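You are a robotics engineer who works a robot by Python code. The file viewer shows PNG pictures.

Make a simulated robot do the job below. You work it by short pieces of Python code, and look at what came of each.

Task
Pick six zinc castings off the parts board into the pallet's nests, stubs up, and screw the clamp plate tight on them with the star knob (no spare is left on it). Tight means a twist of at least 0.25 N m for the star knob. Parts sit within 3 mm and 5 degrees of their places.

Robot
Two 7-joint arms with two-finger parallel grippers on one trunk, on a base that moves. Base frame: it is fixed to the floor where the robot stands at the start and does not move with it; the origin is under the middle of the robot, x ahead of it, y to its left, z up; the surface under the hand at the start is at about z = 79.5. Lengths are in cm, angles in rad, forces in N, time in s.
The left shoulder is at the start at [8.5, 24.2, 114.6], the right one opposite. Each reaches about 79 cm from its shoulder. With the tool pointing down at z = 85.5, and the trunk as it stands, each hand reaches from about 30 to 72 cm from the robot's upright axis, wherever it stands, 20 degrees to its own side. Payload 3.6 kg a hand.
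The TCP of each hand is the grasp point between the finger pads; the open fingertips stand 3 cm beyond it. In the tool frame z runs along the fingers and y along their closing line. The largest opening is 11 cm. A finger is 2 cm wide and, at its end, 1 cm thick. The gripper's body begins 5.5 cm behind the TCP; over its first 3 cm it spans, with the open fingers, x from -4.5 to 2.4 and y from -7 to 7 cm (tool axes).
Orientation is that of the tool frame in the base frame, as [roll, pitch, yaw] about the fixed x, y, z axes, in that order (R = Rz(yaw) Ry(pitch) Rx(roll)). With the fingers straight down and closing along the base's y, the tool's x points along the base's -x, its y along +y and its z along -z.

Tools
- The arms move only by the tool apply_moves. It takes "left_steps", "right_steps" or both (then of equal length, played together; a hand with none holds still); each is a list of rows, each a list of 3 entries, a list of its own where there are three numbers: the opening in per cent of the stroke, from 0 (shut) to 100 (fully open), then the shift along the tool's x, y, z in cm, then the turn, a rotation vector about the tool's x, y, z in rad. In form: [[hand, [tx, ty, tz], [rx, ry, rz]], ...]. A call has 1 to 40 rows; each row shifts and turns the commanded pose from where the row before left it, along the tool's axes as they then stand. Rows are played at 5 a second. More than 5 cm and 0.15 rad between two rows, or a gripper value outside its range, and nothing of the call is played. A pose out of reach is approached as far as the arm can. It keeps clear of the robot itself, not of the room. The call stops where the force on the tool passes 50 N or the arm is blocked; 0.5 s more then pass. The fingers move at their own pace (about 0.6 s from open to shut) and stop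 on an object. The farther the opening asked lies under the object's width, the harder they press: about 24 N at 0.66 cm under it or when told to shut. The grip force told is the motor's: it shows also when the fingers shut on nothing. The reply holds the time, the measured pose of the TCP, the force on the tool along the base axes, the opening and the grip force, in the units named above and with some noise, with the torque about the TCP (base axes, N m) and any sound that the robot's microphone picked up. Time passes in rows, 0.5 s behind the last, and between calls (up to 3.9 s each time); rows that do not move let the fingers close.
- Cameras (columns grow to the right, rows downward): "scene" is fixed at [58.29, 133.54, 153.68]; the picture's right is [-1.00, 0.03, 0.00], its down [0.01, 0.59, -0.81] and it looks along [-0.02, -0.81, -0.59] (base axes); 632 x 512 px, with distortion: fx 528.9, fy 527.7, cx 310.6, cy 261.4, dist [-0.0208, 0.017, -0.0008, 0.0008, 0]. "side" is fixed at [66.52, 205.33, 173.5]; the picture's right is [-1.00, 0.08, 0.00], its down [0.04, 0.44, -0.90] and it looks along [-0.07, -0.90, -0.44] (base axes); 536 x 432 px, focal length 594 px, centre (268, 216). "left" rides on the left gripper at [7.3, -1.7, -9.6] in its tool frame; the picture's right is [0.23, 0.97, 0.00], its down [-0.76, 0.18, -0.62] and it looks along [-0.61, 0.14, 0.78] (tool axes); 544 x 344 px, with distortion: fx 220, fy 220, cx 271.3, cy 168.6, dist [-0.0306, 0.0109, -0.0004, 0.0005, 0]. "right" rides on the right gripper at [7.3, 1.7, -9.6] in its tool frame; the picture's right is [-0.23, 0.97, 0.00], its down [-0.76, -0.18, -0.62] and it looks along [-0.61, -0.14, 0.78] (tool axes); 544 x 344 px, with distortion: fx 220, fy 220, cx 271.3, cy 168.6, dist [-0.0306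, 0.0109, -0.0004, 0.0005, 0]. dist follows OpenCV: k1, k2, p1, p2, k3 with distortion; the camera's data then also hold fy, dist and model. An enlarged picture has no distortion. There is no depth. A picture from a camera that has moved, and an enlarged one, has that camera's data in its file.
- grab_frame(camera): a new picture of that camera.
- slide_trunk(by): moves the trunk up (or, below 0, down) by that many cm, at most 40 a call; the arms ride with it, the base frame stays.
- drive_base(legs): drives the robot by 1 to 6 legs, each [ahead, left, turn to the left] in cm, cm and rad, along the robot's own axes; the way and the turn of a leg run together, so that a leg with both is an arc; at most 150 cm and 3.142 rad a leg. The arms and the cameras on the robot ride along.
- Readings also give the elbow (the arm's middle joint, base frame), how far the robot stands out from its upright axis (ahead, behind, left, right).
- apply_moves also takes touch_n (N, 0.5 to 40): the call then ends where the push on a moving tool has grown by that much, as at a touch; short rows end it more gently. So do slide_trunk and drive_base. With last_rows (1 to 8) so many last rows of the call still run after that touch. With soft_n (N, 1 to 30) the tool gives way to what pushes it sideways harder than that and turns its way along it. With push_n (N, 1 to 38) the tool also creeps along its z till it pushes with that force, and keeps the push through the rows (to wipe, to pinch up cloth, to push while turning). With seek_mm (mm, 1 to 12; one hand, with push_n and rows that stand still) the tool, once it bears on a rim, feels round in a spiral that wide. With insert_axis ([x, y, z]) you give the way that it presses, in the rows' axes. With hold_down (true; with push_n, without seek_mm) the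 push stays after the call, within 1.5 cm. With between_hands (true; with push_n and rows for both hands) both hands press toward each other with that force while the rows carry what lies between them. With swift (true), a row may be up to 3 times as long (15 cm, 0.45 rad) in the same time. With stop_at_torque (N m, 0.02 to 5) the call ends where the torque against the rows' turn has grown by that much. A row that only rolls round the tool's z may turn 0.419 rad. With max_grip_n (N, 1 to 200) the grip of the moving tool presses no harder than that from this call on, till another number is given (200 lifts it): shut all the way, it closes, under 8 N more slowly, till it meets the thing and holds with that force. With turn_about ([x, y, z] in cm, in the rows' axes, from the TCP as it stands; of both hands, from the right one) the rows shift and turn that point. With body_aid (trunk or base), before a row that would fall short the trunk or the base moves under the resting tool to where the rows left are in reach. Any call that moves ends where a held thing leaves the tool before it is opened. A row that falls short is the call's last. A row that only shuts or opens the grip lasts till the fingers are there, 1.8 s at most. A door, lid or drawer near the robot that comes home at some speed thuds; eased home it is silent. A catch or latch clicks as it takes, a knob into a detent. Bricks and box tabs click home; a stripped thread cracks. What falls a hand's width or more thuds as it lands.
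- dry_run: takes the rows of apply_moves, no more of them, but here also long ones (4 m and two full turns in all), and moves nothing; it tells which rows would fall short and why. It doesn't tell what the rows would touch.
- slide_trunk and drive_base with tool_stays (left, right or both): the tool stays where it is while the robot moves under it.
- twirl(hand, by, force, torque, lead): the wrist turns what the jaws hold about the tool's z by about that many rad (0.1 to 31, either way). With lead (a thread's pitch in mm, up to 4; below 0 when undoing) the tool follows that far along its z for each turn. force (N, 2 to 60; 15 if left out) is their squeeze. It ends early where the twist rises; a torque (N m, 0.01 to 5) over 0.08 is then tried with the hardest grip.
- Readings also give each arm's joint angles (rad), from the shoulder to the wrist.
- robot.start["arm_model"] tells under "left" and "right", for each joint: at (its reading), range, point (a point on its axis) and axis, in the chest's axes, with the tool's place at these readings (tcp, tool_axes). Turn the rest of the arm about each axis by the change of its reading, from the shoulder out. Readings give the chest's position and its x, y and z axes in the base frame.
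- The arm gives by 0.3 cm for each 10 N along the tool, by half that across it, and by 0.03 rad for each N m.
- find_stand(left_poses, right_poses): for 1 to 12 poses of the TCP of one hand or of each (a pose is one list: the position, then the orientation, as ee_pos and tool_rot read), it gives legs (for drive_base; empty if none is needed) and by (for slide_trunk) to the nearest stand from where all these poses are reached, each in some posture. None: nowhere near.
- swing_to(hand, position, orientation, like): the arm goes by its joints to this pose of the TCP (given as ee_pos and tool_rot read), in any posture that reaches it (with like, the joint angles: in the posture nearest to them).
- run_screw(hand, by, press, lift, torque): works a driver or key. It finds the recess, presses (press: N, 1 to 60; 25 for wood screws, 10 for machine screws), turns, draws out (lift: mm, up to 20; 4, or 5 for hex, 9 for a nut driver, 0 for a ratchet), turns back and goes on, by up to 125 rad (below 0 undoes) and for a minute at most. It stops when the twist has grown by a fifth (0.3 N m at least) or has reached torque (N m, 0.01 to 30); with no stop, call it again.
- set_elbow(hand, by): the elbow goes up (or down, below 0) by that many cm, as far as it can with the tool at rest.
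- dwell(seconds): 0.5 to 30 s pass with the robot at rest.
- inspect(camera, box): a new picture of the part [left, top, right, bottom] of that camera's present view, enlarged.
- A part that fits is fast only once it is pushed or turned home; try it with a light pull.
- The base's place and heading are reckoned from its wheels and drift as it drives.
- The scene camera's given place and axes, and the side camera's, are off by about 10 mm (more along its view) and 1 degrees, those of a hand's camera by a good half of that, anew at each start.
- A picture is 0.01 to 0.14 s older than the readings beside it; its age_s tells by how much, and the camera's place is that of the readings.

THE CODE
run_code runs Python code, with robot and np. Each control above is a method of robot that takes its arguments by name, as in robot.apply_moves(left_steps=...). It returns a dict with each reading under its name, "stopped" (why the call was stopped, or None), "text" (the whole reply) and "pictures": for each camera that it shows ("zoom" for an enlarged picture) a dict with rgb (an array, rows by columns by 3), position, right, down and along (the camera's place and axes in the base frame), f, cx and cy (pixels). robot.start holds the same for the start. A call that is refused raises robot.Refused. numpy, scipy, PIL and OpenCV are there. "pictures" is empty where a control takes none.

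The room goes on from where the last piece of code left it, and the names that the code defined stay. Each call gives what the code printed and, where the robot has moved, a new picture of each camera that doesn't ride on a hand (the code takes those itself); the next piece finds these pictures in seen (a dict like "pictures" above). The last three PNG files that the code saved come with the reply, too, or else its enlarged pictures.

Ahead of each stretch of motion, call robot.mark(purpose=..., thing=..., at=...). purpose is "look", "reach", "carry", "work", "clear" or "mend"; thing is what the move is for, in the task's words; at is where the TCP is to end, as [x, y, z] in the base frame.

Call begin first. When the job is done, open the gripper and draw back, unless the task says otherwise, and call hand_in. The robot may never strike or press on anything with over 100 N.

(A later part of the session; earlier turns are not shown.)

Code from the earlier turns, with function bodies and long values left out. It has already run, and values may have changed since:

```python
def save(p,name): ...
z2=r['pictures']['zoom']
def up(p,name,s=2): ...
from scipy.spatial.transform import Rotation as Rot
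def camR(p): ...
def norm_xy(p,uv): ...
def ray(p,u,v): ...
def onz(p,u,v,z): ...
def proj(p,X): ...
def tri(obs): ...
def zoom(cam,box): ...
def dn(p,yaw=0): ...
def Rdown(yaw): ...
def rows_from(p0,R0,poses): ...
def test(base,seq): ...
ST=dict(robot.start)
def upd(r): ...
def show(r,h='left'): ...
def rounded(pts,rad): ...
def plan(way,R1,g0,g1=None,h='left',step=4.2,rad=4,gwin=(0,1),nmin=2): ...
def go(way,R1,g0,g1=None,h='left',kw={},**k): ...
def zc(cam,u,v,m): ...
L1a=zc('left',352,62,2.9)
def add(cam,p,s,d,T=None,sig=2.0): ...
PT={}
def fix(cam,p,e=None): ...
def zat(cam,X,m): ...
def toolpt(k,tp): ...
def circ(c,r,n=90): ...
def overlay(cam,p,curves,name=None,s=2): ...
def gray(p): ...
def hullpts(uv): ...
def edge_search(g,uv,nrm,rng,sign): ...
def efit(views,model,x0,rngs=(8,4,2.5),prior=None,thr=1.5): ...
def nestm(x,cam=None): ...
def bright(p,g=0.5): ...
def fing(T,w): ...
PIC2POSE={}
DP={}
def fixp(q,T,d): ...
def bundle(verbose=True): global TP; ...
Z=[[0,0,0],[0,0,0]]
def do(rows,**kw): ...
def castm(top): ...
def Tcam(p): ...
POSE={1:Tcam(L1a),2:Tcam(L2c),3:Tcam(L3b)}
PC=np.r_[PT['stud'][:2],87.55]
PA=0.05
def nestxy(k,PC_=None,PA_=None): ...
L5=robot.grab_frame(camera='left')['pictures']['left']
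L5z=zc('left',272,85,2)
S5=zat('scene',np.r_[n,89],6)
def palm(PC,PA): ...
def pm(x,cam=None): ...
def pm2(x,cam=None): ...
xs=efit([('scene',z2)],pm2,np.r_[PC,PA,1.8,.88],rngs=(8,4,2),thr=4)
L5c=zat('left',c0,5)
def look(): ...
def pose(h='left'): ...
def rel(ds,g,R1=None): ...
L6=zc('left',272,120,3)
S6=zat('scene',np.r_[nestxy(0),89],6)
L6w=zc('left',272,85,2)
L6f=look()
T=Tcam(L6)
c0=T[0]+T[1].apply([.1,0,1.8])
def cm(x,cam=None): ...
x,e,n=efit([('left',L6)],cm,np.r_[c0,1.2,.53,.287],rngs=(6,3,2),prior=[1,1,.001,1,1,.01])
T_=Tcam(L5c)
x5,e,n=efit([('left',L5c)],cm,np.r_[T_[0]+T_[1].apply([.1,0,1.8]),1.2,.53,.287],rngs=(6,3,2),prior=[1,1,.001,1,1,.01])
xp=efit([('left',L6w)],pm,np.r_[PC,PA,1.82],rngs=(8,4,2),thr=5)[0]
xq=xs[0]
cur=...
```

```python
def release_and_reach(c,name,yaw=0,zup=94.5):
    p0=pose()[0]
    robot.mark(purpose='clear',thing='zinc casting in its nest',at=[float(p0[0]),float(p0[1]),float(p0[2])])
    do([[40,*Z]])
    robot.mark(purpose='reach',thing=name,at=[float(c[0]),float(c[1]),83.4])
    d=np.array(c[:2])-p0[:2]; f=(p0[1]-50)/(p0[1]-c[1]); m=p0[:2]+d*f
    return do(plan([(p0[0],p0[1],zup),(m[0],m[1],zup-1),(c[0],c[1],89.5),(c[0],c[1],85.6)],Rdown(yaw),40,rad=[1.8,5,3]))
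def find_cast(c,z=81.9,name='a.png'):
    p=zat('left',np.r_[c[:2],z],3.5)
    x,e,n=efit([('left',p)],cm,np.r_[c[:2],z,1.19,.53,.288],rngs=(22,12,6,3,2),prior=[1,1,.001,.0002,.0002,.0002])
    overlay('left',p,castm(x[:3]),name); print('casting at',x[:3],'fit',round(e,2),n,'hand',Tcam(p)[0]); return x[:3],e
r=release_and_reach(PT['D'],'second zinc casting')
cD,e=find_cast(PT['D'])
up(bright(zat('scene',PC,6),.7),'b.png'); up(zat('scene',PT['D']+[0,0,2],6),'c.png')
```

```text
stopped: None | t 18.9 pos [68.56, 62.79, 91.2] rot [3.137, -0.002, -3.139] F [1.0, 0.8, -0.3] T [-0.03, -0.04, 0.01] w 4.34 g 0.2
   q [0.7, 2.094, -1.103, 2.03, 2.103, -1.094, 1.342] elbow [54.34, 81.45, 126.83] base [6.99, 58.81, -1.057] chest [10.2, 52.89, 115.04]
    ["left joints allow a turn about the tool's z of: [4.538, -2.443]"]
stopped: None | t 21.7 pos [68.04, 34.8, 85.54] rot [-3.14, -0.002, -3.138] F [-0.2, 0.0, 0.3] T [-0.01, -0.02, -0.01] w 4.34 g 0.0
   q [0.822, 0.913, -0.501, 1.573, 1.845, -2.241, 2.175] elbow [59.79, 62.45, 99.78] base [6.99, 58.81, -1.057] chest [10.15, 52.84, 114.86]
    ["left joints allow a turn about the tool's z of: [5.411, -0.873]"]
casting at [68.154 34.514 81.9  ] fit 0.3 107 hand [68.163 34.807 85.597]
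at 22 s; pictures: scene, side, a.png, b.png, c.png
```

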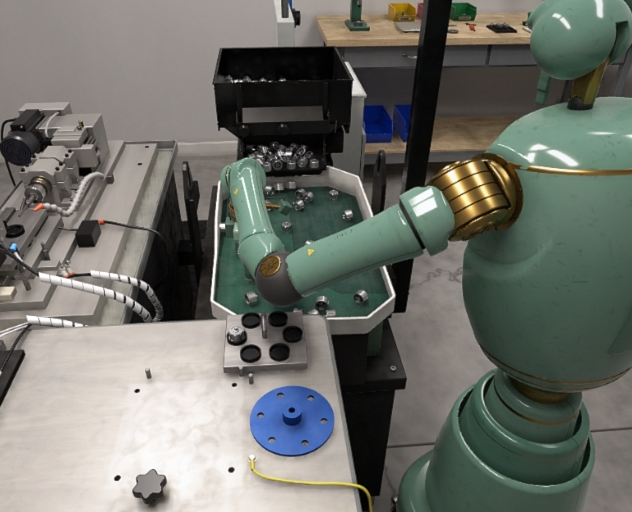

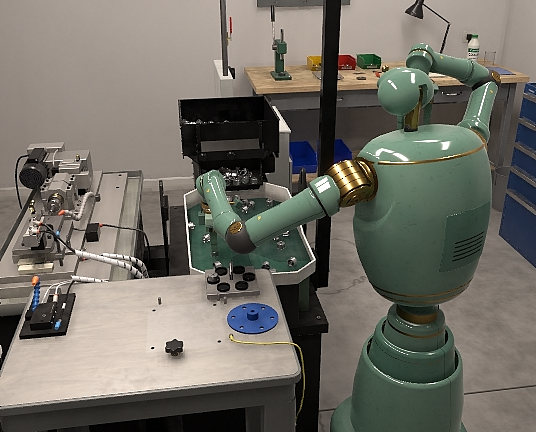

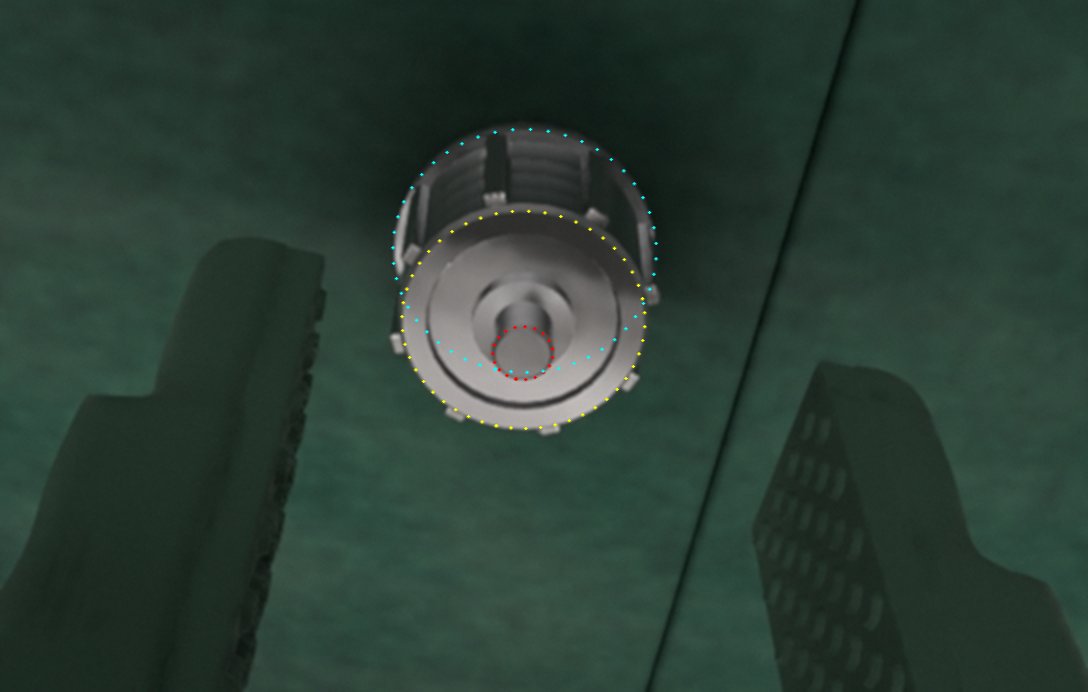

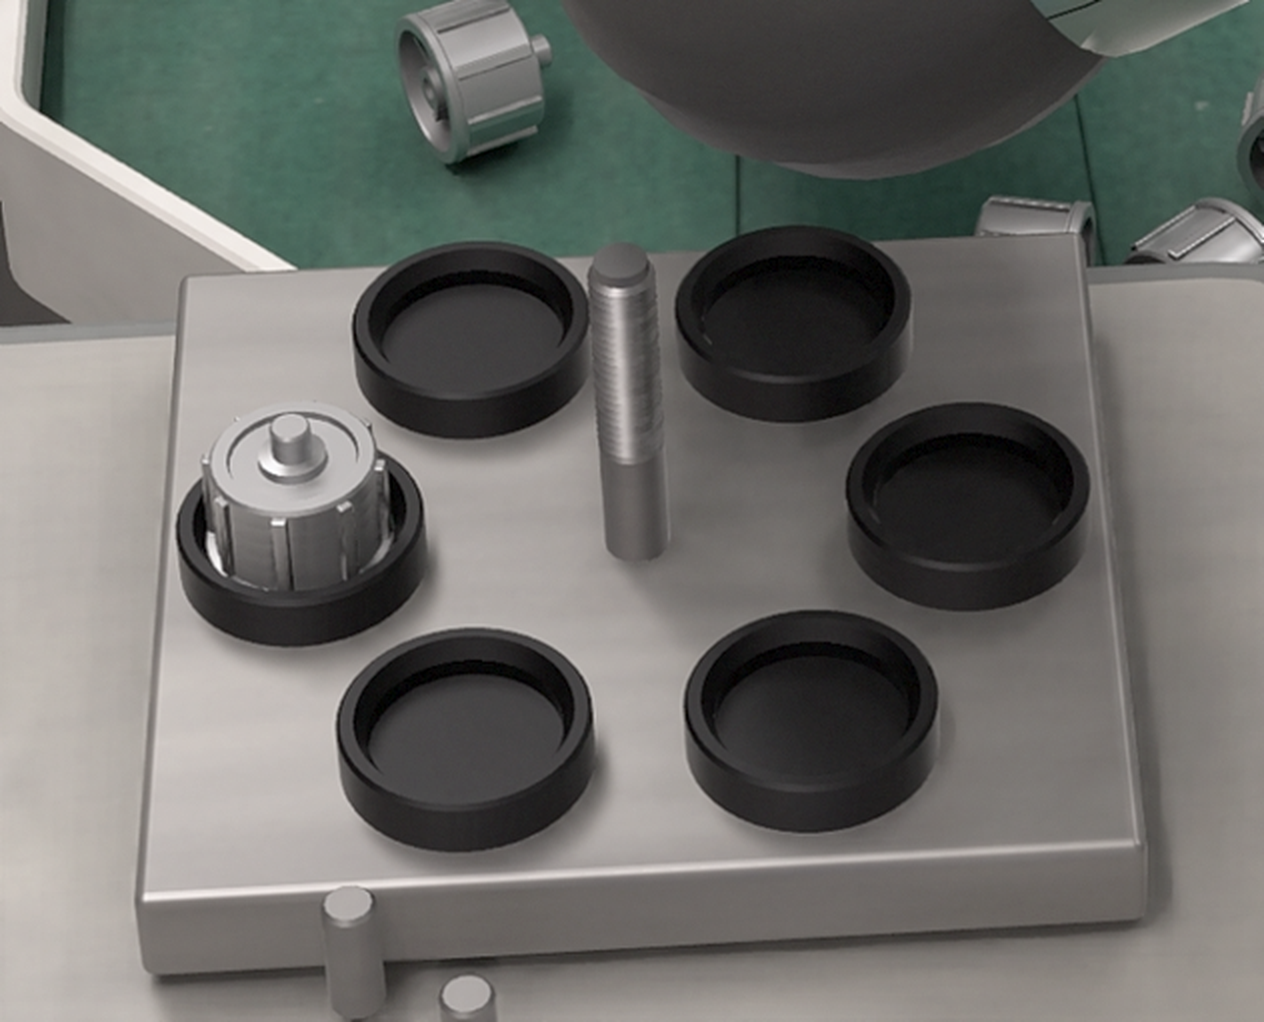

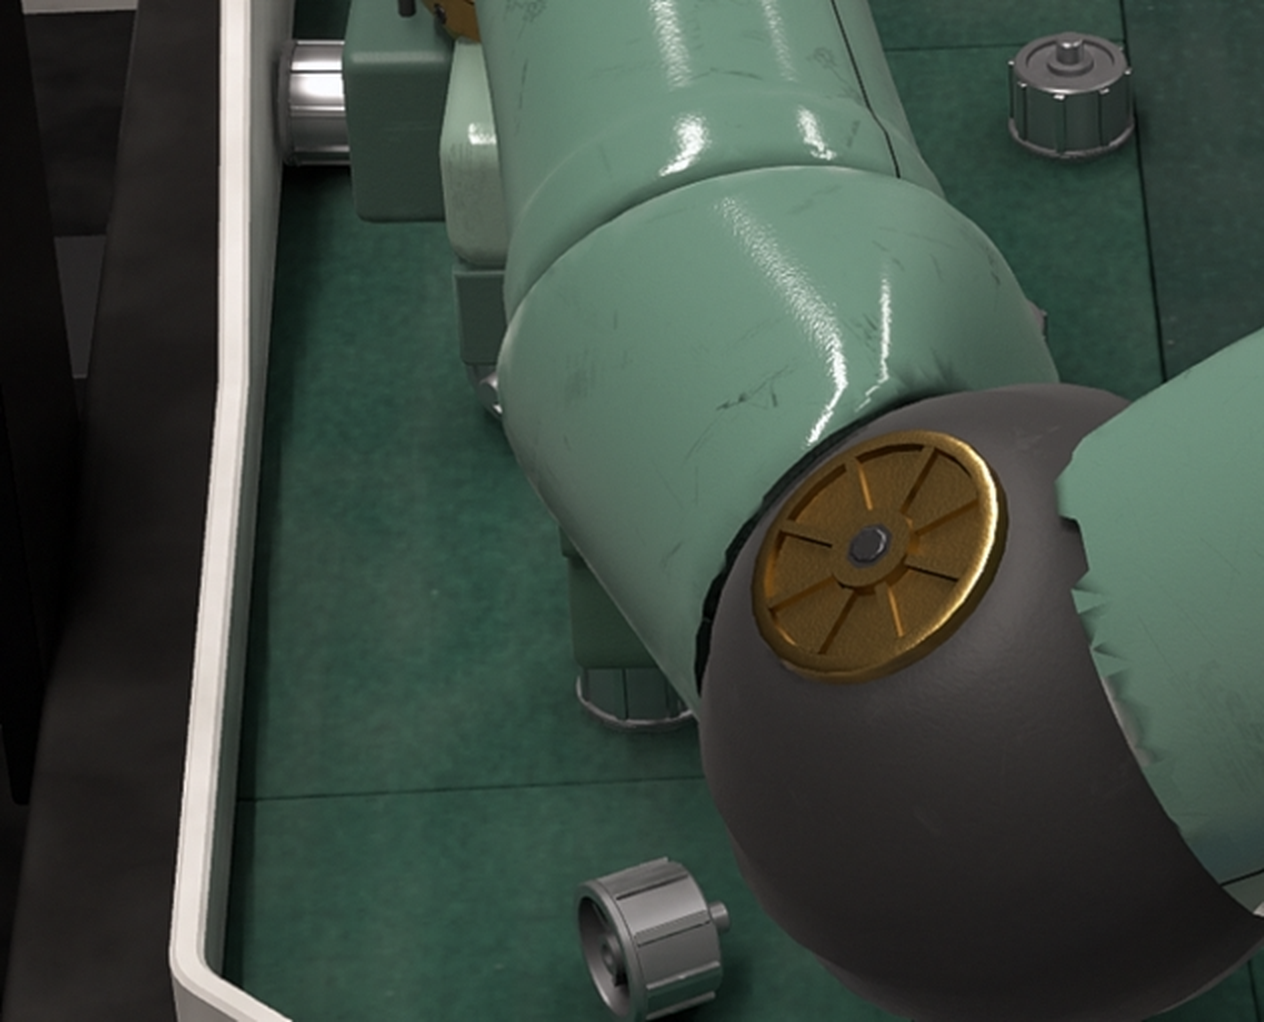

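```python
AM=robot.start['arm_model']['left']; QA=np.array(AM['at']); QR=np.array(AM['range']); AP=np.array(AM['point']); AX=np.array(AM['axis']); AX/=np.linalg.norm(AX,axis=1)[:,None]
def fk(q):
    C=np.array(ST['chest axes']).T; c0=np.array(ST['chest position']); R=C.copy(); t=c0.copy(); pts=[];axs=[]
    for i in range(7):
        pts.append(R@AP[i]+t); axs.append(R@AX[i]); Ri=Rot.from_rotvec(AX[i]*(q[i]-QA[i])).as_matrix()
        t=t+R@(AP[i]-Ri@AP[i]); R=R@Ri
    p=R@np.array(AM['tcp'])+t; Rt=R@np.array(AM['tool_axes']).T
    J=np.array([np.r_[np.cross(a,p-o),a*30] for o,a in zip(pts,axs)]).T
    return p,Rt,J,np.array(pts)
def track(q,way,R1):
    q=np.array(q,float); p,Rt,_,_=fk(q); R0=Rot.from_matrix(Rt); P=np.array([p]+[list(w) for w in way]); s=np.r_[0,np.cumsum(np.linalg.norm(np.diff(P,axis=0),axis=1))]; rv=(R0.inv()*R1).as_rotvec()
    for x in np.linspace(0,1,60):
        tp=np.array([np.interp(x*s[-1],s,P[:,k]) for k in range(3)]); tR=R0*Rot.from_rotvec(rv*x)
        for _ in range(2):
            p,Rt,J,pts=fk(q); q+=np.linalg.pinv(J)@np.r_[tp-p,30*(tR*Rot.from_matrix(Rt).inv()).as_rotvec()]
    return q,fk(q)[3][3]
Q={1:[0.705,2.56,-0.429,2.335,2.829,-1.482,0.565],2:[-0.613,2.342,0.161,1.967,2.117,-0.815,1.908],3:[-0.838,2.356,0.463,1.99,1.953,-0.934,2.234],4:[-0.892,2.368,0.454,1.981,1.885,-0.876,2.257],5:[0.689,2.14,-1.077,2.056,2.143,-1.101,1.333],6:[0.698,2.093,-1.101,2.03,2.101,-1.094,1.344],7:[0.822,0.913,-0.501,1.573,1.845,-2.241,2.175]}
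for k in range(1,7):
    p,Rt,_,pts=fk(Q[k+1]); print(k,p,'elbow',pts[3],'| pinv',*track(Q[k],[p],Rot.from_matrix(Rt)))
def manifold(q,n=9,st=0.25):
    out=[]
    for sg in (1,-1):
        qq=np.array(q,float); p0,R0,J,_=fk(qq); v=np.linalg.svd(J)[2][-1]*sg; seq=[]
        for i in range(n*5):
            w=np.linalg.svd(fk(qq)[2])[2][-1]; v=w*np.sign(w@v); qq=qq+v*st/5
            p,Rt,J,pts=fk(qq); qq+=np.linalg.pinv(J)@np.r_[p0-p,30*Rot.from_matrix(R0@Rt.T).as_rotvec()]
            if (qq<QR[:,0]).any() or (qq>QR[:,1]).any(): break
            if i%5==4: seq.append(qq.copy())
        out=seq[::-1]+[np.array(q)] if sg==1 else out+seq
    return out
for k in (7,6):
    for q in manifold(Q[k],12,.3):
        _,_,J,pts=fk(q); print(k,q.round(2),pts[3].round(1),'smin',np.linalg.svd(J)[1][-1].round(2),'margin',np.minimum(q-QR[:,0],QR[:,1]-q).min().round(2))
```

```text
1 [60.432 38.671 87.447] elbow [ 60.112  58.07  127.886] | pinv [-0.597  2.645 -0.077  1.967  2.507 -0.491  1.489] [ 55.712  51.619 131.87 ]
2 [54.815 34.695 85.467] elbow [ 60.861  54.872 124.271] | pinv [-0.748  2.538  0.263  1.99   2.061 -0.693  2.094] [ 58.129  51.419 127.82 ]
3 [54.588 34.979 83.431] elbow [ 60.978  54.126 123.227] | pinv [-0.895  2.363  0.46   1.981  1.883 -0.883  2.26 ] [ 61.037  54.218 123.124]
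4 [68.143 62.727 92.628] elbow [ 53.498  81.502 128.02 ] | pinv [ 0.519  2.196 -1.012  2.056  2.195 -0.967  1.244] [ 53.671  79.317 130.373]
5 [68.619 62.574 91.14 ] elbow [ 54.323  81.407 126.766] | pinv [ 0.677  2.098 -1.091  2.03   2.105 -1.079  1.336] [ 54.352  81.194 127.029]
6 [68.03  34.833 85.666] elbow [59.854 62.214 99.825] | pinv [ 0.921  0.997 -0.691  1.573  1.862 -2.087  2.133] [ 61.053  62.865 102.327]
7 [ 2.14  0.99 -2.48  1.57  2.14 -1.18  1.81] [ 62.9  59.2 119.4] smin 9.36 margin 0.09
7 [ 2.01  1.06 -2.26  1.57  2.07 -1.3   1.87] [ 63.3  60.6 117.1] smin 10.06 margin 0.3
7 [ 1.87  1.1  -2.04  1.57  2.03 -1.42  1.92] [ 63.5  61.5 115. ] smin 10.78 margin 0.52
7 [ 1.71  1.13 -1.82  1.57  1.99 -1.52  1.96] [ 63.5  62.2 113. ] smin 11.41 margin 0.75
7 [ 1.54  1.14 -1.59  1.57  1.96 -1.62  1.99] [ 63.3  62.7 111.1] smin 11.9 margin 0.9
7 [ 1.37  1.13 -1.37  1.57  1.93 -1.71  2.03] [ 63.1  63.  109.2] smin 12.08 margin 0.93
7 [ 1.21  1.11 -1.14  1.57  1.91 -1.82  2.06] [ 62.6  63.2 107.2] smin 11.76 margin 0.94
7 [ 1.06  1.07 -0.92  1.57  1.89 -1.94  2.09] [ 62.   63.2 105. ] smin 11.17 margin 0.91
7 [ 0.93  1.   -0.7   1.57  1.86 -2.08  2.13] [ 61.1  62.9 102.5] smin 10.65 margin 0.79
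7 [ 0.82  0.91 -0.5   1.57  1.84 -2.24  2.17] [59.9 62.2 99.8] smin 10.24 margin 0.62
7 [ 0.75  0.8  -0.32  1.57  1.84 -2.43  2.23] [58.2 61.  97.2] smin 9.42 margin 0.43
7 [ 0.71  0.69 -0.16  1.57  1.84 -2.64  2.3 ] [56.3 59.4 94.8] smin 7.79 margin 0.22
6 [ 2.73  2.23 -2.19  2.03  2.28 -2.66  2.08] [51.  82.8 99.3] smin 11.71 margin 0.2
6 [ 2.61  2.18 -2.15  2.03  2.18 -2.46  1.95] [ 51.3  84.1 101.6] smin 11.64 margin 0.36
6 [ 2.44  2.12 -2.09  2.03  2.11 -2.26  1.85] [ 51.7  85.3 104.5] smin 11.84 margin 0.44
6 [ 2.24  2.07 -2.    2.03  2.07 -2.08  1.76] [ 52.1  86.1 107.5] smin 12.09 margin 0.48
6 [ 2.03  2.03 -1.88  2.03  2.05 -1.92  1.7 ] [ 52.4  86.5 110.5] smin 12.23 margin 0.48
6 [ 1.81  2.01 -1.75  2.03  2.04 -1.77  1.64] [ 52.8  86.5 113.4] smin 12.16 margin 0.48
6 [ 1.59  2.   -1.62  2.03  2.03 -1.64  1.59] [ 53.1  86.2 116.1] smin 11.93 margin 0.48
6 [ 1.36  2.   -1.48  2.03  2.04 -1.51  1.54] [ 53.4  85.6 118.7] smin 11.59 margin 0.48
6 [ 1.14  2.02 -1.34  2.03  2.05 -1.38  1.48] [ 53.7  84.6 121.4] smin 11.23 margin 0.48
6 [ 0.92  2.05 -1.21  2.03  2.07 -1.24  1.42] [ 54.   83.3 124. ] smin 10.92 margin 0.48
6 [ 0.7   2.09 -1.1   2.03  2.1  -1.09  1.34] [ 54.3  81.4 126.8] smin 10.34 margin 0.47
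6 [ 0.49  2.15 -1.01  2.03  2.16 -0.94  1.25] [ 54.6  79.  129.4] smin 9.42 margin 0.41
6 [ 0.31  2.23 -0.95  2.03  2.25 -0.79  1.12] [ 54.9  76.  131.7] smin 8.8 margin 0.34
6 [ 0.15  2.3  -0.92  2.03  2.38 -0.66  0.97] [ 55.   72.9 133.5] smin 8.82 margin 0.27
6 [ 0.03  2.36 -0.91  2.03  2.55 -0.56  0.79] [ 55.1  70.  134.6] smin 9.49 margin 0.2
6 [-0.06  2.42 -0.9   2.03  2.74 -0.5   0.6 ] [ 55.2  67.5 135.3] smin 10.46 margin 0.12
at 22 s; pictures: none, as the robot has not moved
```

```python
def trackmin(q,way,R1,n=30):
    q=np.array(q,float); p,Rt,_,_=fk(q); R0=Rot.from_matrix(Rt); P=np.array([p]+[list(w) for w in way]); s=np.r_[0,np.cumsum(np.linalg.norm(np.diff(P,axis=0),axis=1))]; rv=(R0.inv()*R1).as_rotvec(); zm=999; mg=9
    for x in np.linspace(0,1,n):
        tp=np.array([np.interp(x*s[-1],s,P[:,k]) for k in range(3)]); tR=R0*Rot.from_rotvec(rv*x)
        for _ in range(2):
            p,Rt,J,pts=fk(q); q+=np.linalg.pinv(J)@np.r_[tp-p,30*(tR*Rot.from_matrix(Rt).inv()).as_rotvec()]
        zm=min(zm,pts[3][2]); mg=min(mg,np.minimum(q-QR[:,0],QR[:,1]-q).min())
    return q,pts[3],zm,mg
M=manifold(Q[7],12,.3)
seq=[('D',0),(5,0),('C2',-1.2),(1,0),('E',0),(4,0),('G',0),(2,0),('A',0),(3,0),('hub',0),('stud',0),('knob',0),('stud',0)]
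PT['knob']=np.array([77.8,92,87.5])
for q0 in (M[1],M[3],M[5]):
    q=q0; print('start',fk(q)[3][3])
    for t,y in seq:
        P=np.r_[nestxy(t),91.2] if isinstance(t,int) else PT[t]+[0,0,1.6]
        p=fk(q)[0]; q,el,zm,mg=trackmin(q,[np.r_[p[:2],max(p[2],92)],np.r_[P[:2],max(P[2]+4,90)],P] if t!='D' else [P],Rdown(y)); print('  ',t,q.round(2),el.round(0),round(zm),round(mg,2))
```

```text
start [ 63.324  60.558 117.146]
   D [ 1.96  1.03 -2.26  1.54  2.05 -1.25  1.84] [ 63.  60. 116.] 116 0.3
   5 [ 2.46  2.03 -2.18  2.12  2.1  -2.18  1.99] [ 54.  84. 106.] 106 0.26
   C2 [ 1.97  0.82 -2.31  1.57  2.07 -1.18  0.82] [ 62.  53. 118.] 106 -0.02
   1 [ 2.5   2.33 -2.    2.14  2.24 -2.54  1.93] [ 47.  87. 101.] 101 -0.03
   E [ 2.03  0.61 -2.49  1.39  2.3  -1.05  1.86] [ 59.  48. 120.] 101 -0.44
   4 [ 3.81  1.07 -4.14  2.31  1.94 -1.12  1.73] [ 55.  81. 127.] 119 -1.57
   G [ 4.38  2.86 -3.84  0.84  1.44 -2.08  2.05] [ 52.  42. 101.] 101 -1.57
   2 [ 2.54  2.46 -2.    2.33  2.48 -2.83  2.25] [44. 87. 98.] 98 -1.5
   A [ 3.86  2.51 -3.82  2.06  1.94 -2.59  3.02] [54. 58. 93.] 93 -1.39
   3 [ 2.6   2.38 -2.14  2.42  2.47 -2.8   2.44] [46. 85. 98.] 93 -1.42
   hub [ 2.51  2.79 -1.71  2.23  2.62 -3.14  1.99] [34. 87. 95.] 95 -0.28
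   stud [ 2.59  2.24 -2.05  2.25  2.51 -2.76  2.33] [ 50.  85. 101.] 95 -0.28
   knob [ 2.94  2.22 -1.55  1.08  2.48 -3.68  1.72] [52. 81. 99.] 99 -0.82
   stud [ 2.55  2.23 -2.04  2.25  2.46 -2.68  2.28] [ 50.  85. 101.] 99 -0.82
start [ 63.479  62.205 113.021]
   D [ 1.66  1.11 -1.82  1.54  1.96 -1.46  1.93] [ 63.  62. 112.] 112 0.74
   5 [ 1.96  1.93 -1.86  2.12  2.04 -1.84  1.84] [ 55.  85. 112.] 112 0.39
   C2 [ 1.69  0.93 -1.86  1.57  1.95 -1.46  0.94] [ 63.  56. 112.] 112 0.39
   1 [ 2.08  2.22 -1.86  2.14  2.07 -2.03  1.67] [ 48.  89. 108.] 108 0.33
   E [ 1.77  0.77 -1.99  1.39  2.05 -1.38  2.06] [ 61.  51. 114.] 108 0.34
   4 [ 2.24  2.04 -2.07  2.31  2.07 -2.06  2.07] [ 53.  86. 108.] 108 0.2
   G [ 1.73  0.37 -2.05  0.84  2.3  -1.41  1.88] [ 55.  41. 112.] 108 0.21
   2 [ 2.4   2.41 -1.96  2.33  2.26 -2.51  2.01] [ 44.  88. 101.] 101 0.16
   A [ 2.09  0.66 -2.43  2.06  1.79 -1.03  2.64] [ 60.  49. 121.] 101 -0.17
   3 [ 2.59  2.37 -2.14  2.42  2.44 -2.77  2.41] [46. 85. 98.] 98 -0.24
   hub [ 2.51  2.79 -1.71  2.23  2.59 -3.11  1.96] [34. 87. 95.] 95 -0.25
   stud [ 2.57  2.23 -2.05  2.25  2.48 -2.72  2.3 ] [ 50.  85. 101.] 95 -0.25
   knob [ 2.97  2.22 -1.54  1.08  2.42 -3.66  1.69] [53. 81. 99.] 99 -0.8
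   stud [ 2.53  2.22 -2.03  2.25  2.43 -2.64  2.24] [ 50.  85. 102.] 99 -0.8
start [ 63.065  63.024 109.186]
   D [ 1.34  1.11 -1.37  1.54  1.89 -1.66  1.99] [ 63.  63. 108.] 108 0.93
   5 [ 1.49  1.91 -1.52  2.12  2.02 -1.61  1.75] [ 55.  84. 117.] 108 0.39
   C2 [ 1.38  0.94 -1.41  1.57  1.87 -1.71  1.01] [ 62.  57. 107.] 107 0.39
   1 [ 1.61  2.17 -1.65  2.14  2.01 -1.62  1.51] [ 49.  89. 117.] 107 0.33
   E [ 1.47  0.81 -1.51  1.39  1.91 -1.67  2.16] [ 61.  53. 108.] 108 0.34
   4 [ 1.66  1.96 -1.67  2.31  1.99 -1.69  1.93] [ 54.  86. 115.] 108 0.2
   G [ 1.54  0.41 -1.56  0.84  1.97 -1.65  2.  ] [ 55.  42. 108.] 108 0.21
   2 [ 1.86  2.29 -1.78  2.33  2.01 -1.84  1.7 ] [ 46.  91. 112.] 108 0.16
   A [ 1.61  0.87 -1.81  2.06  1.78 -1.56  2.75] [ 62.  55. 111.] 111 0.04
   3 [ 1.99  2.19 -1.88  2.42  2.03 -1.95  1.95] [ 48.  89. 110.] 110 0.02
   hub [ 2.13  2.72 -1.78  2.23  2.02 -2.16  1.33] [ 33.  92. 104.] 104 -0.16
   stud [ 1.89  2.11 -1.7   2.25  2.14 -1.95  1.84] [ 50.  88. 112.] 104 -0.16
   knob [ 2.26  2.19 -1.72  1.08  1.88 -2.05  0.64] [ 49.  88. 106.] 106 0.26
   stud [ 1.84  2.1  -1.68  2.25  2.13 -1.91  1.83] [ 51.  88. 113.] 106 0.26
at 22 s; pictures: none, as the robot has not moved
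```

```python
robot.mark(purpose='reach',thing='second zinc casting, elbow clear of the pallet stud',at=[float(cD[0]),float(cD[1]),83.4])
r=upd(robot.set_elbow(hand='left',by=9)); show(r)
cD,e=find_cast(PT['D'])
def grip(c,yaw=0):
    return do(plan([(c[0],c[1],83.4)],Rdown(yaw),40,step=1.2)+[[0,*Z]],max_grip_n=20)
if e<0.6 and np.linalg.norm(cD[:2]-PT['D'][:2])<0.5 and ST['left_elbow'][2]>105:
    r=grip(cD); T=pose(); up(bright(zat('left',T[0]-[0,0,1.8],3.5),.7),'b.png'); up(bright(zat('scene',T[0],6),.7),'c.png')
```

```text
stopped: None | t 23.2 pos [68.06, 34.83, 85.56] rot [-3.14, 0.0, -3.14] F [-0.1, 0.7, 0.0] T [-0.01, -0.01, -0.01] w 4.34 g 0.0
   q [1.293, 1.121, -1.26, 1.571, 1.918, -1.759, 2.037] elbow [62.84, 63.13, 108.59] base [6.99, 58.81, -1.057] chest [10.08, 52.89, 115.01]
casting at [68.143 34.529 81.9  ] fit 0.39 104 hand [68.191 34.846 85.608]
stopped: None | t 25.1 pos [68.04, 34.41, 83.4] rot [3.139, -0.004, 3.137] F [-1.5, -0.1, -0.2] T [0.04, -0.04, 0.02] w 2.68 g 18.8
   q [1.253, 1.089, -1.26, 1.524, 1.876, -1.71, 1.995] elbow [62.42, 62.24, 107.17] base [6.99, 58.81, -1.057] chest [10.09, 52.89, 115.0]
    ["left joints allow a turn about the tool's z of: [5.061, -1.047]"]
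at 25 s; pictures: scene, side, a.png, b.png, c.png
```

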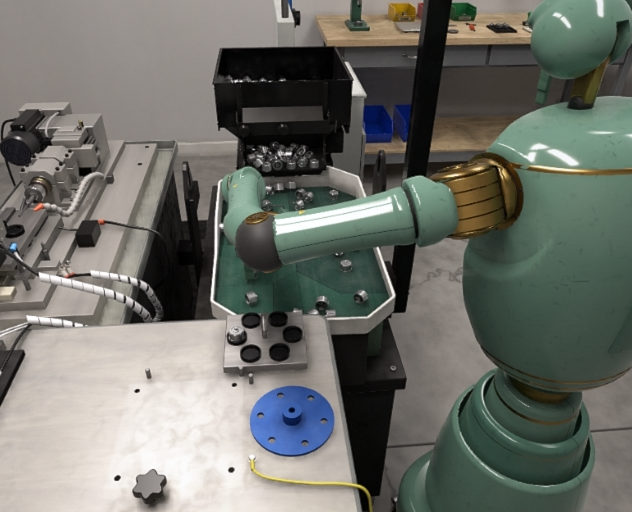

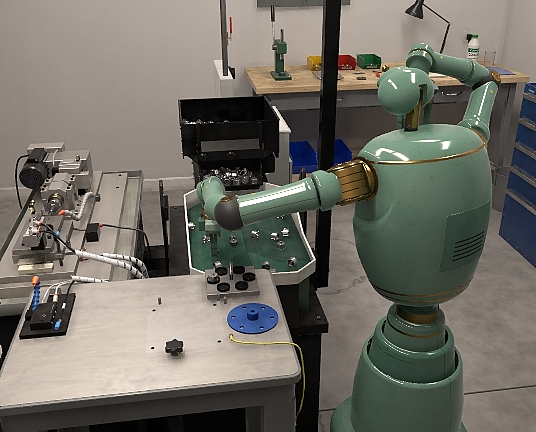

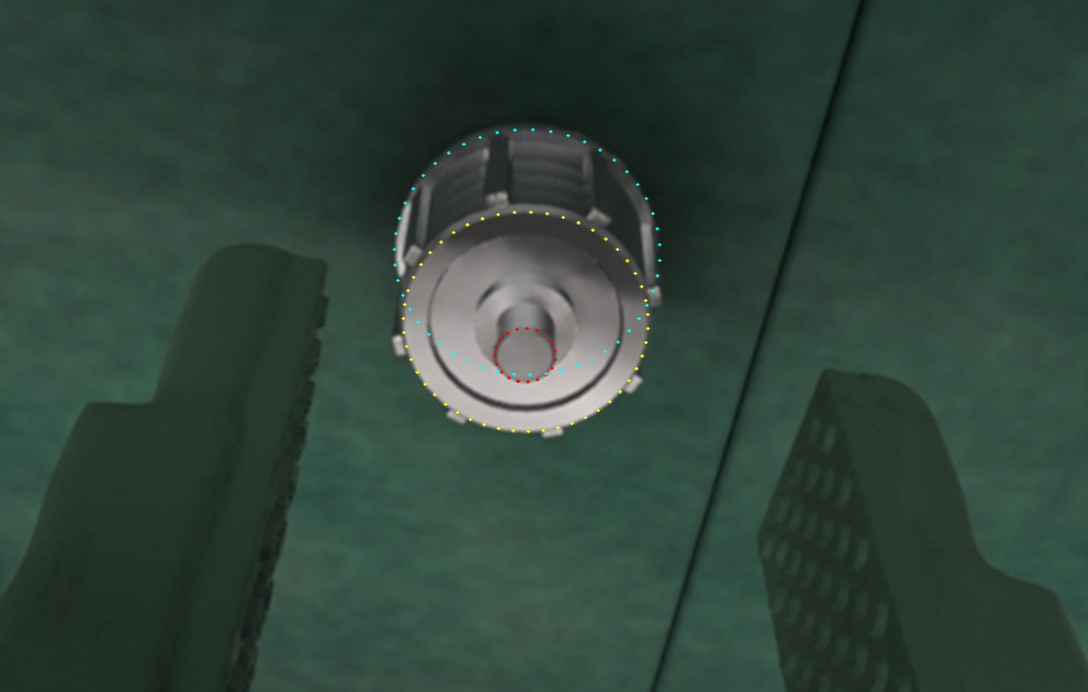

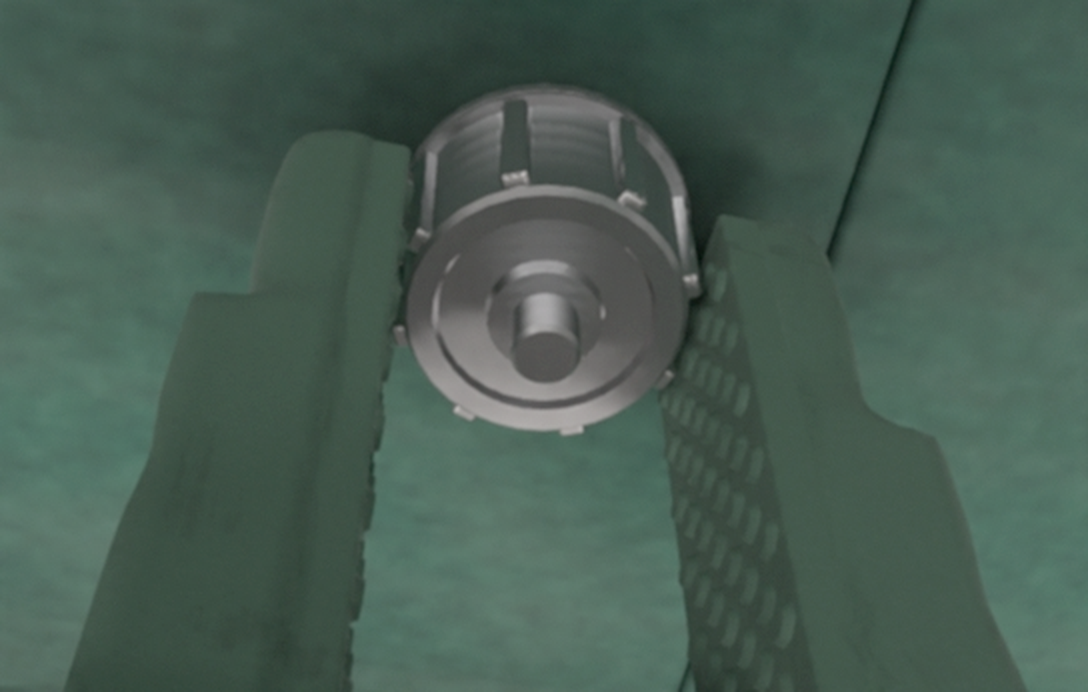

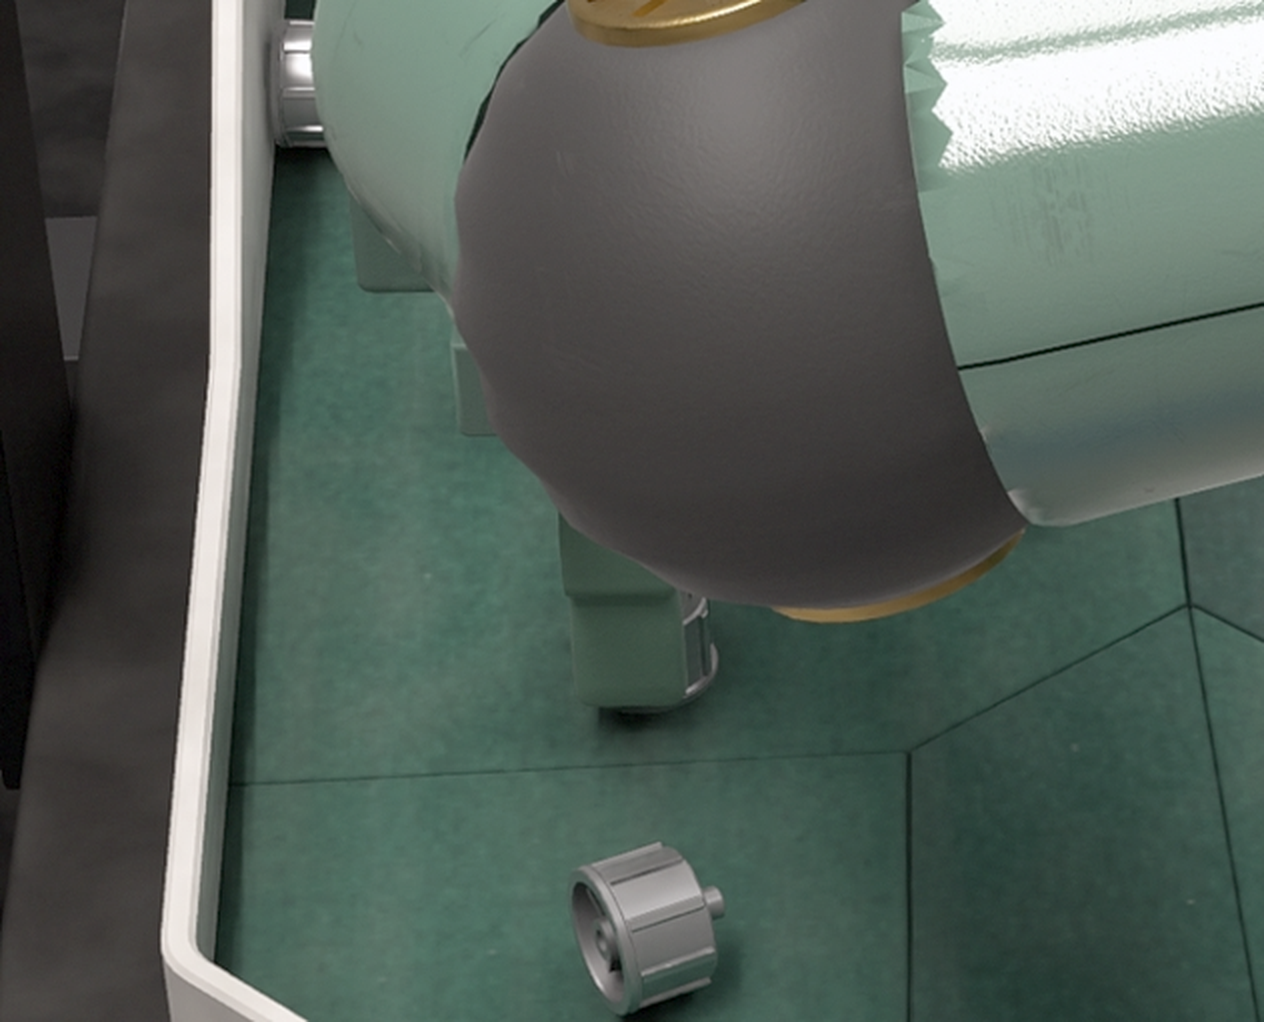

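```python
PC=np.array([63.55,62.42,87.5]); PA=0.05
def carry(k,name,over=False):
    n=nestxy(k); p0=pose()[0]; t=n+[0.05,0]
    robot.mark(purpose='carry',thing=name,at=[float(n[0]),float(n[1]),91.0])
    d=t-p0[:2]; m=p0[:2]+d*(48-p0[1])/d[1]; zt=98.3 if over else 95.3
    way=[(p0[0],p0[1],90),(m[0],m[1],zt),(t[0],t[1],zt),(t[0],t[1],92.4)]
    print('elbow forecast',trackmin(ST['left_joint angles'],way,Rdown(0))[1:])
    return do(plan(way,Rdown(0),0,rad=[3,5,2.5]))
def measure(k,zin=1.7):
    pw=zc('left',272,85,2); pf=look(); T=Tcam(pw)
    xp,e1,n1=efit([('left',pw),('left',pf)],pm,np.r_[PC,PA,1.825],rngs=(9,4,2),thr=5,prior=[1,1,.03,.001,.002])
    c0=T[0]+T[1].apply([.1,0,zin]); pc=zat('left',c0,4)
    x,e2,n2=efit([('left',pc)],cm,np.r_[c0,1.191,.515,.29],rngs=(12,6,3,2),prior=[1,1,.03,.0002,.0002,.0002])
    n=nestxy(k,xp[:3],xp[3]); d=np.r_[n-[.07,0]-x[:2],(xp[2]-0.55+2.32)-x[2]]
    print('pallet',xp,round(e1,2),n1,'\ncasting',x[:3],round(e2,2),n2,'in hand',T[1].inv().apply(x[:3]-T[0]),'hand',T[0],'\ndelta',d)
    overlay('left',bright(pw,.7),[circ(np.r_[nestxy(j,xp[:3],xp[3]),xp[2]],1.825,50) for j in range(6)]+castm(x[:3])[:2],'a.png')
    ps=zat('scene',np.r_[nestxy(k),89],6); overlay('scene',bright(ps,.7),[circ(np.r_[n,xp[2]],1.825,50),circ(x[:3]-[0,0,2.25],1.39,50)],'b.png')
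    return d
r=carry(5,'second zinc casting into its nest'); d=measure(5)
```

```text
elbow forecast (array([ 55.039,  84.089, 117.924]), np.float64(107.31176247894953), np.float64(0.39491575163869896))
stopped: None | t 27.5 pos [66.45, 58.29, 92.32] rot [-3.137, 0.004, -3.141] F [0.4, 0.5, -0.5] T [0.02, -0.02, 0.0] w 2.68 g 19.7
   q [1.374, 1.93, -1.407, 2.119, 2.053, -1.587, 1.733] elbow [54.79, 84.42, 118.05] base [6.99, 58.81, -1.057] chest [10.17, 52.96, 114.83]
    ["left joints allow a turn about the tool's z of: [4.887, -1.396]"]
pallet [63.622 62.427 87.507  0.05   1.825] 0.25 231 
casting [66.297 58.273 90.888] 0.29 102 in hand [ 0.092 -0.009  1.554] hand [66.385 58.291 92.442] 
delta [-0.033 -0.048 -1.611]
at 28 s; pictures: scene, side, a.png, b.png
```

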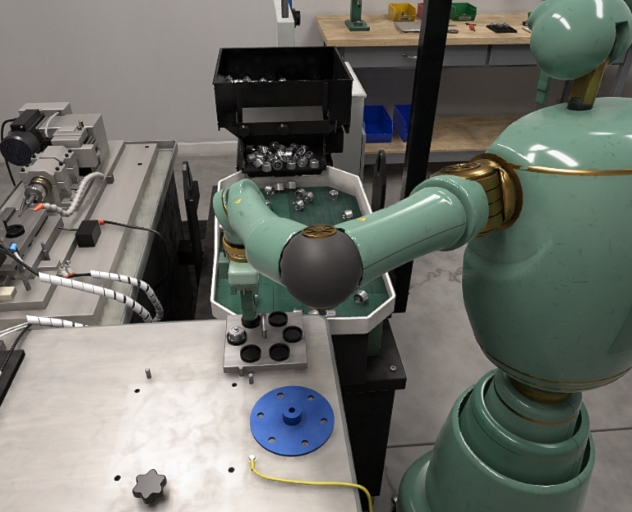

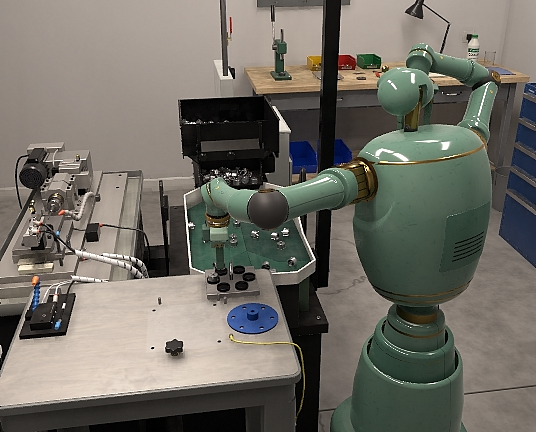

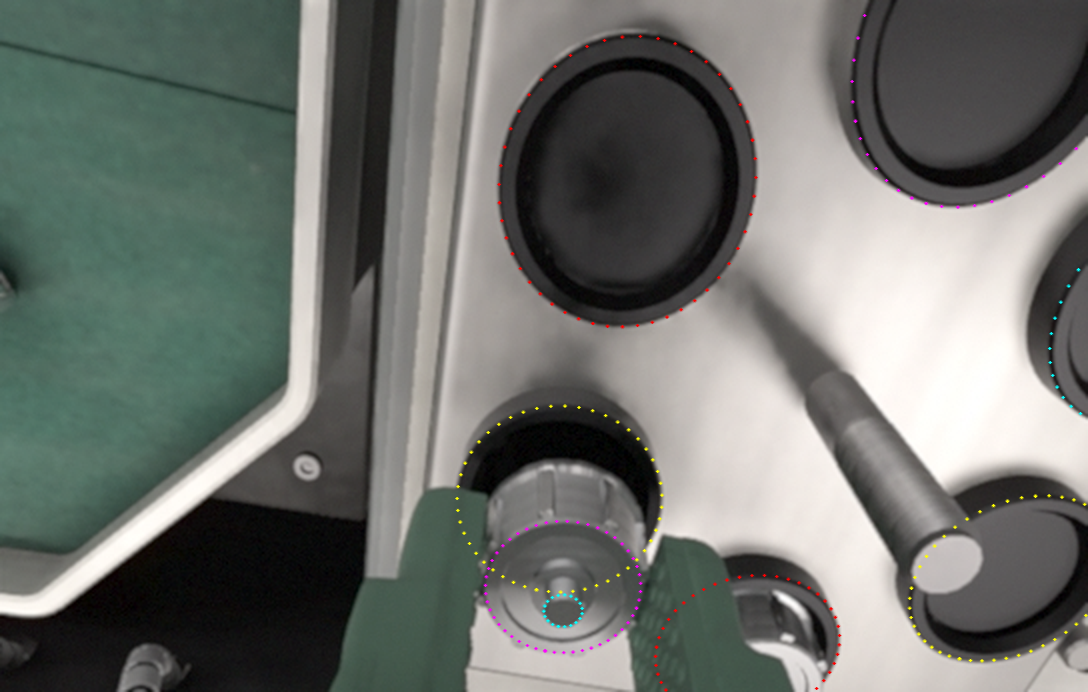

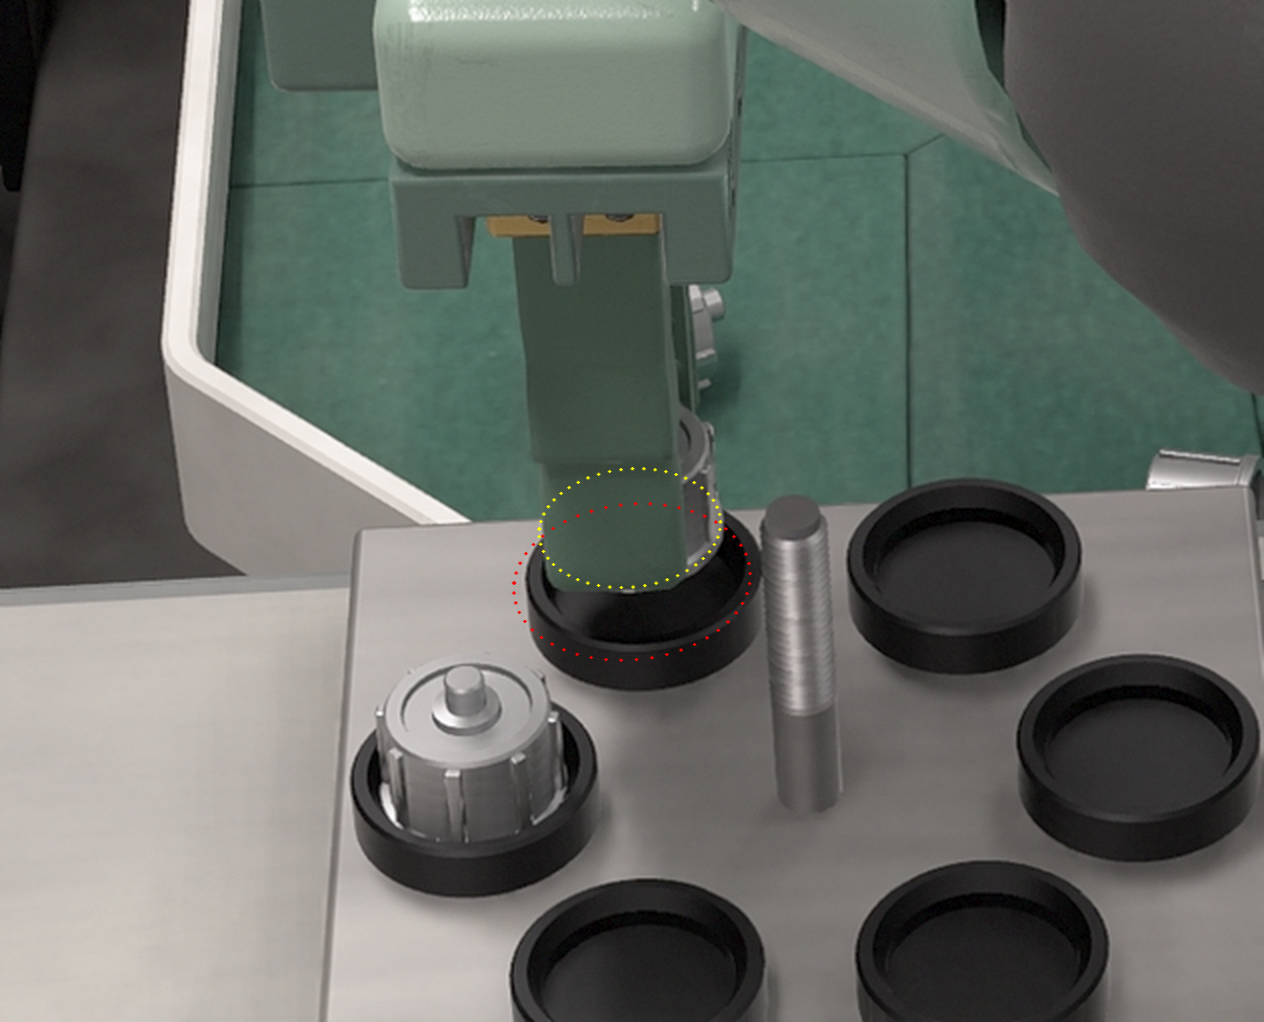

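```python
def insert(k,dx,dy,dz):
    r=do(rel([(dx,dy,dz*.36),(0,0,dz*.30),(0,0,dz*.2),(0,0,dz*.14)],0,Rdown(0)),touch_n=6)
    print('hand',pose()[0]); return r
def pics(k):
    T=pose(); up(bright(zat('left',T[0]-[0,0,2.8],3),.7),'a.png'); up(bright(zat('scene',PC+[0,0,1],6),.7),'b.png')
r=insert(5,-.11,-.04,-1.5); pics(5)
```

```text
stopped: None | t 28.7 pos [66.17, 58.24, 91.06] rot [-3.137, 0.007, -3.14] F [2.4, 1.1, 1.1] T [0.02, -0.05, -0.01] w 2.68 g 18.4
   q [1.361, 1.918, -1.442, 2.121, 2.0, -1.534, 1.73] elbow [55.47, 83.97, 118.19] base [6.99, 58.82, -1.057] chest [10.19, 52.97, 114.84]
    ["left joints allow a turn about the tool's z of: [4.887, -1.222]"]
hand [66.345 58.227 90.989]
at 29 s; pictures: scene, side, a.png, b.png
```

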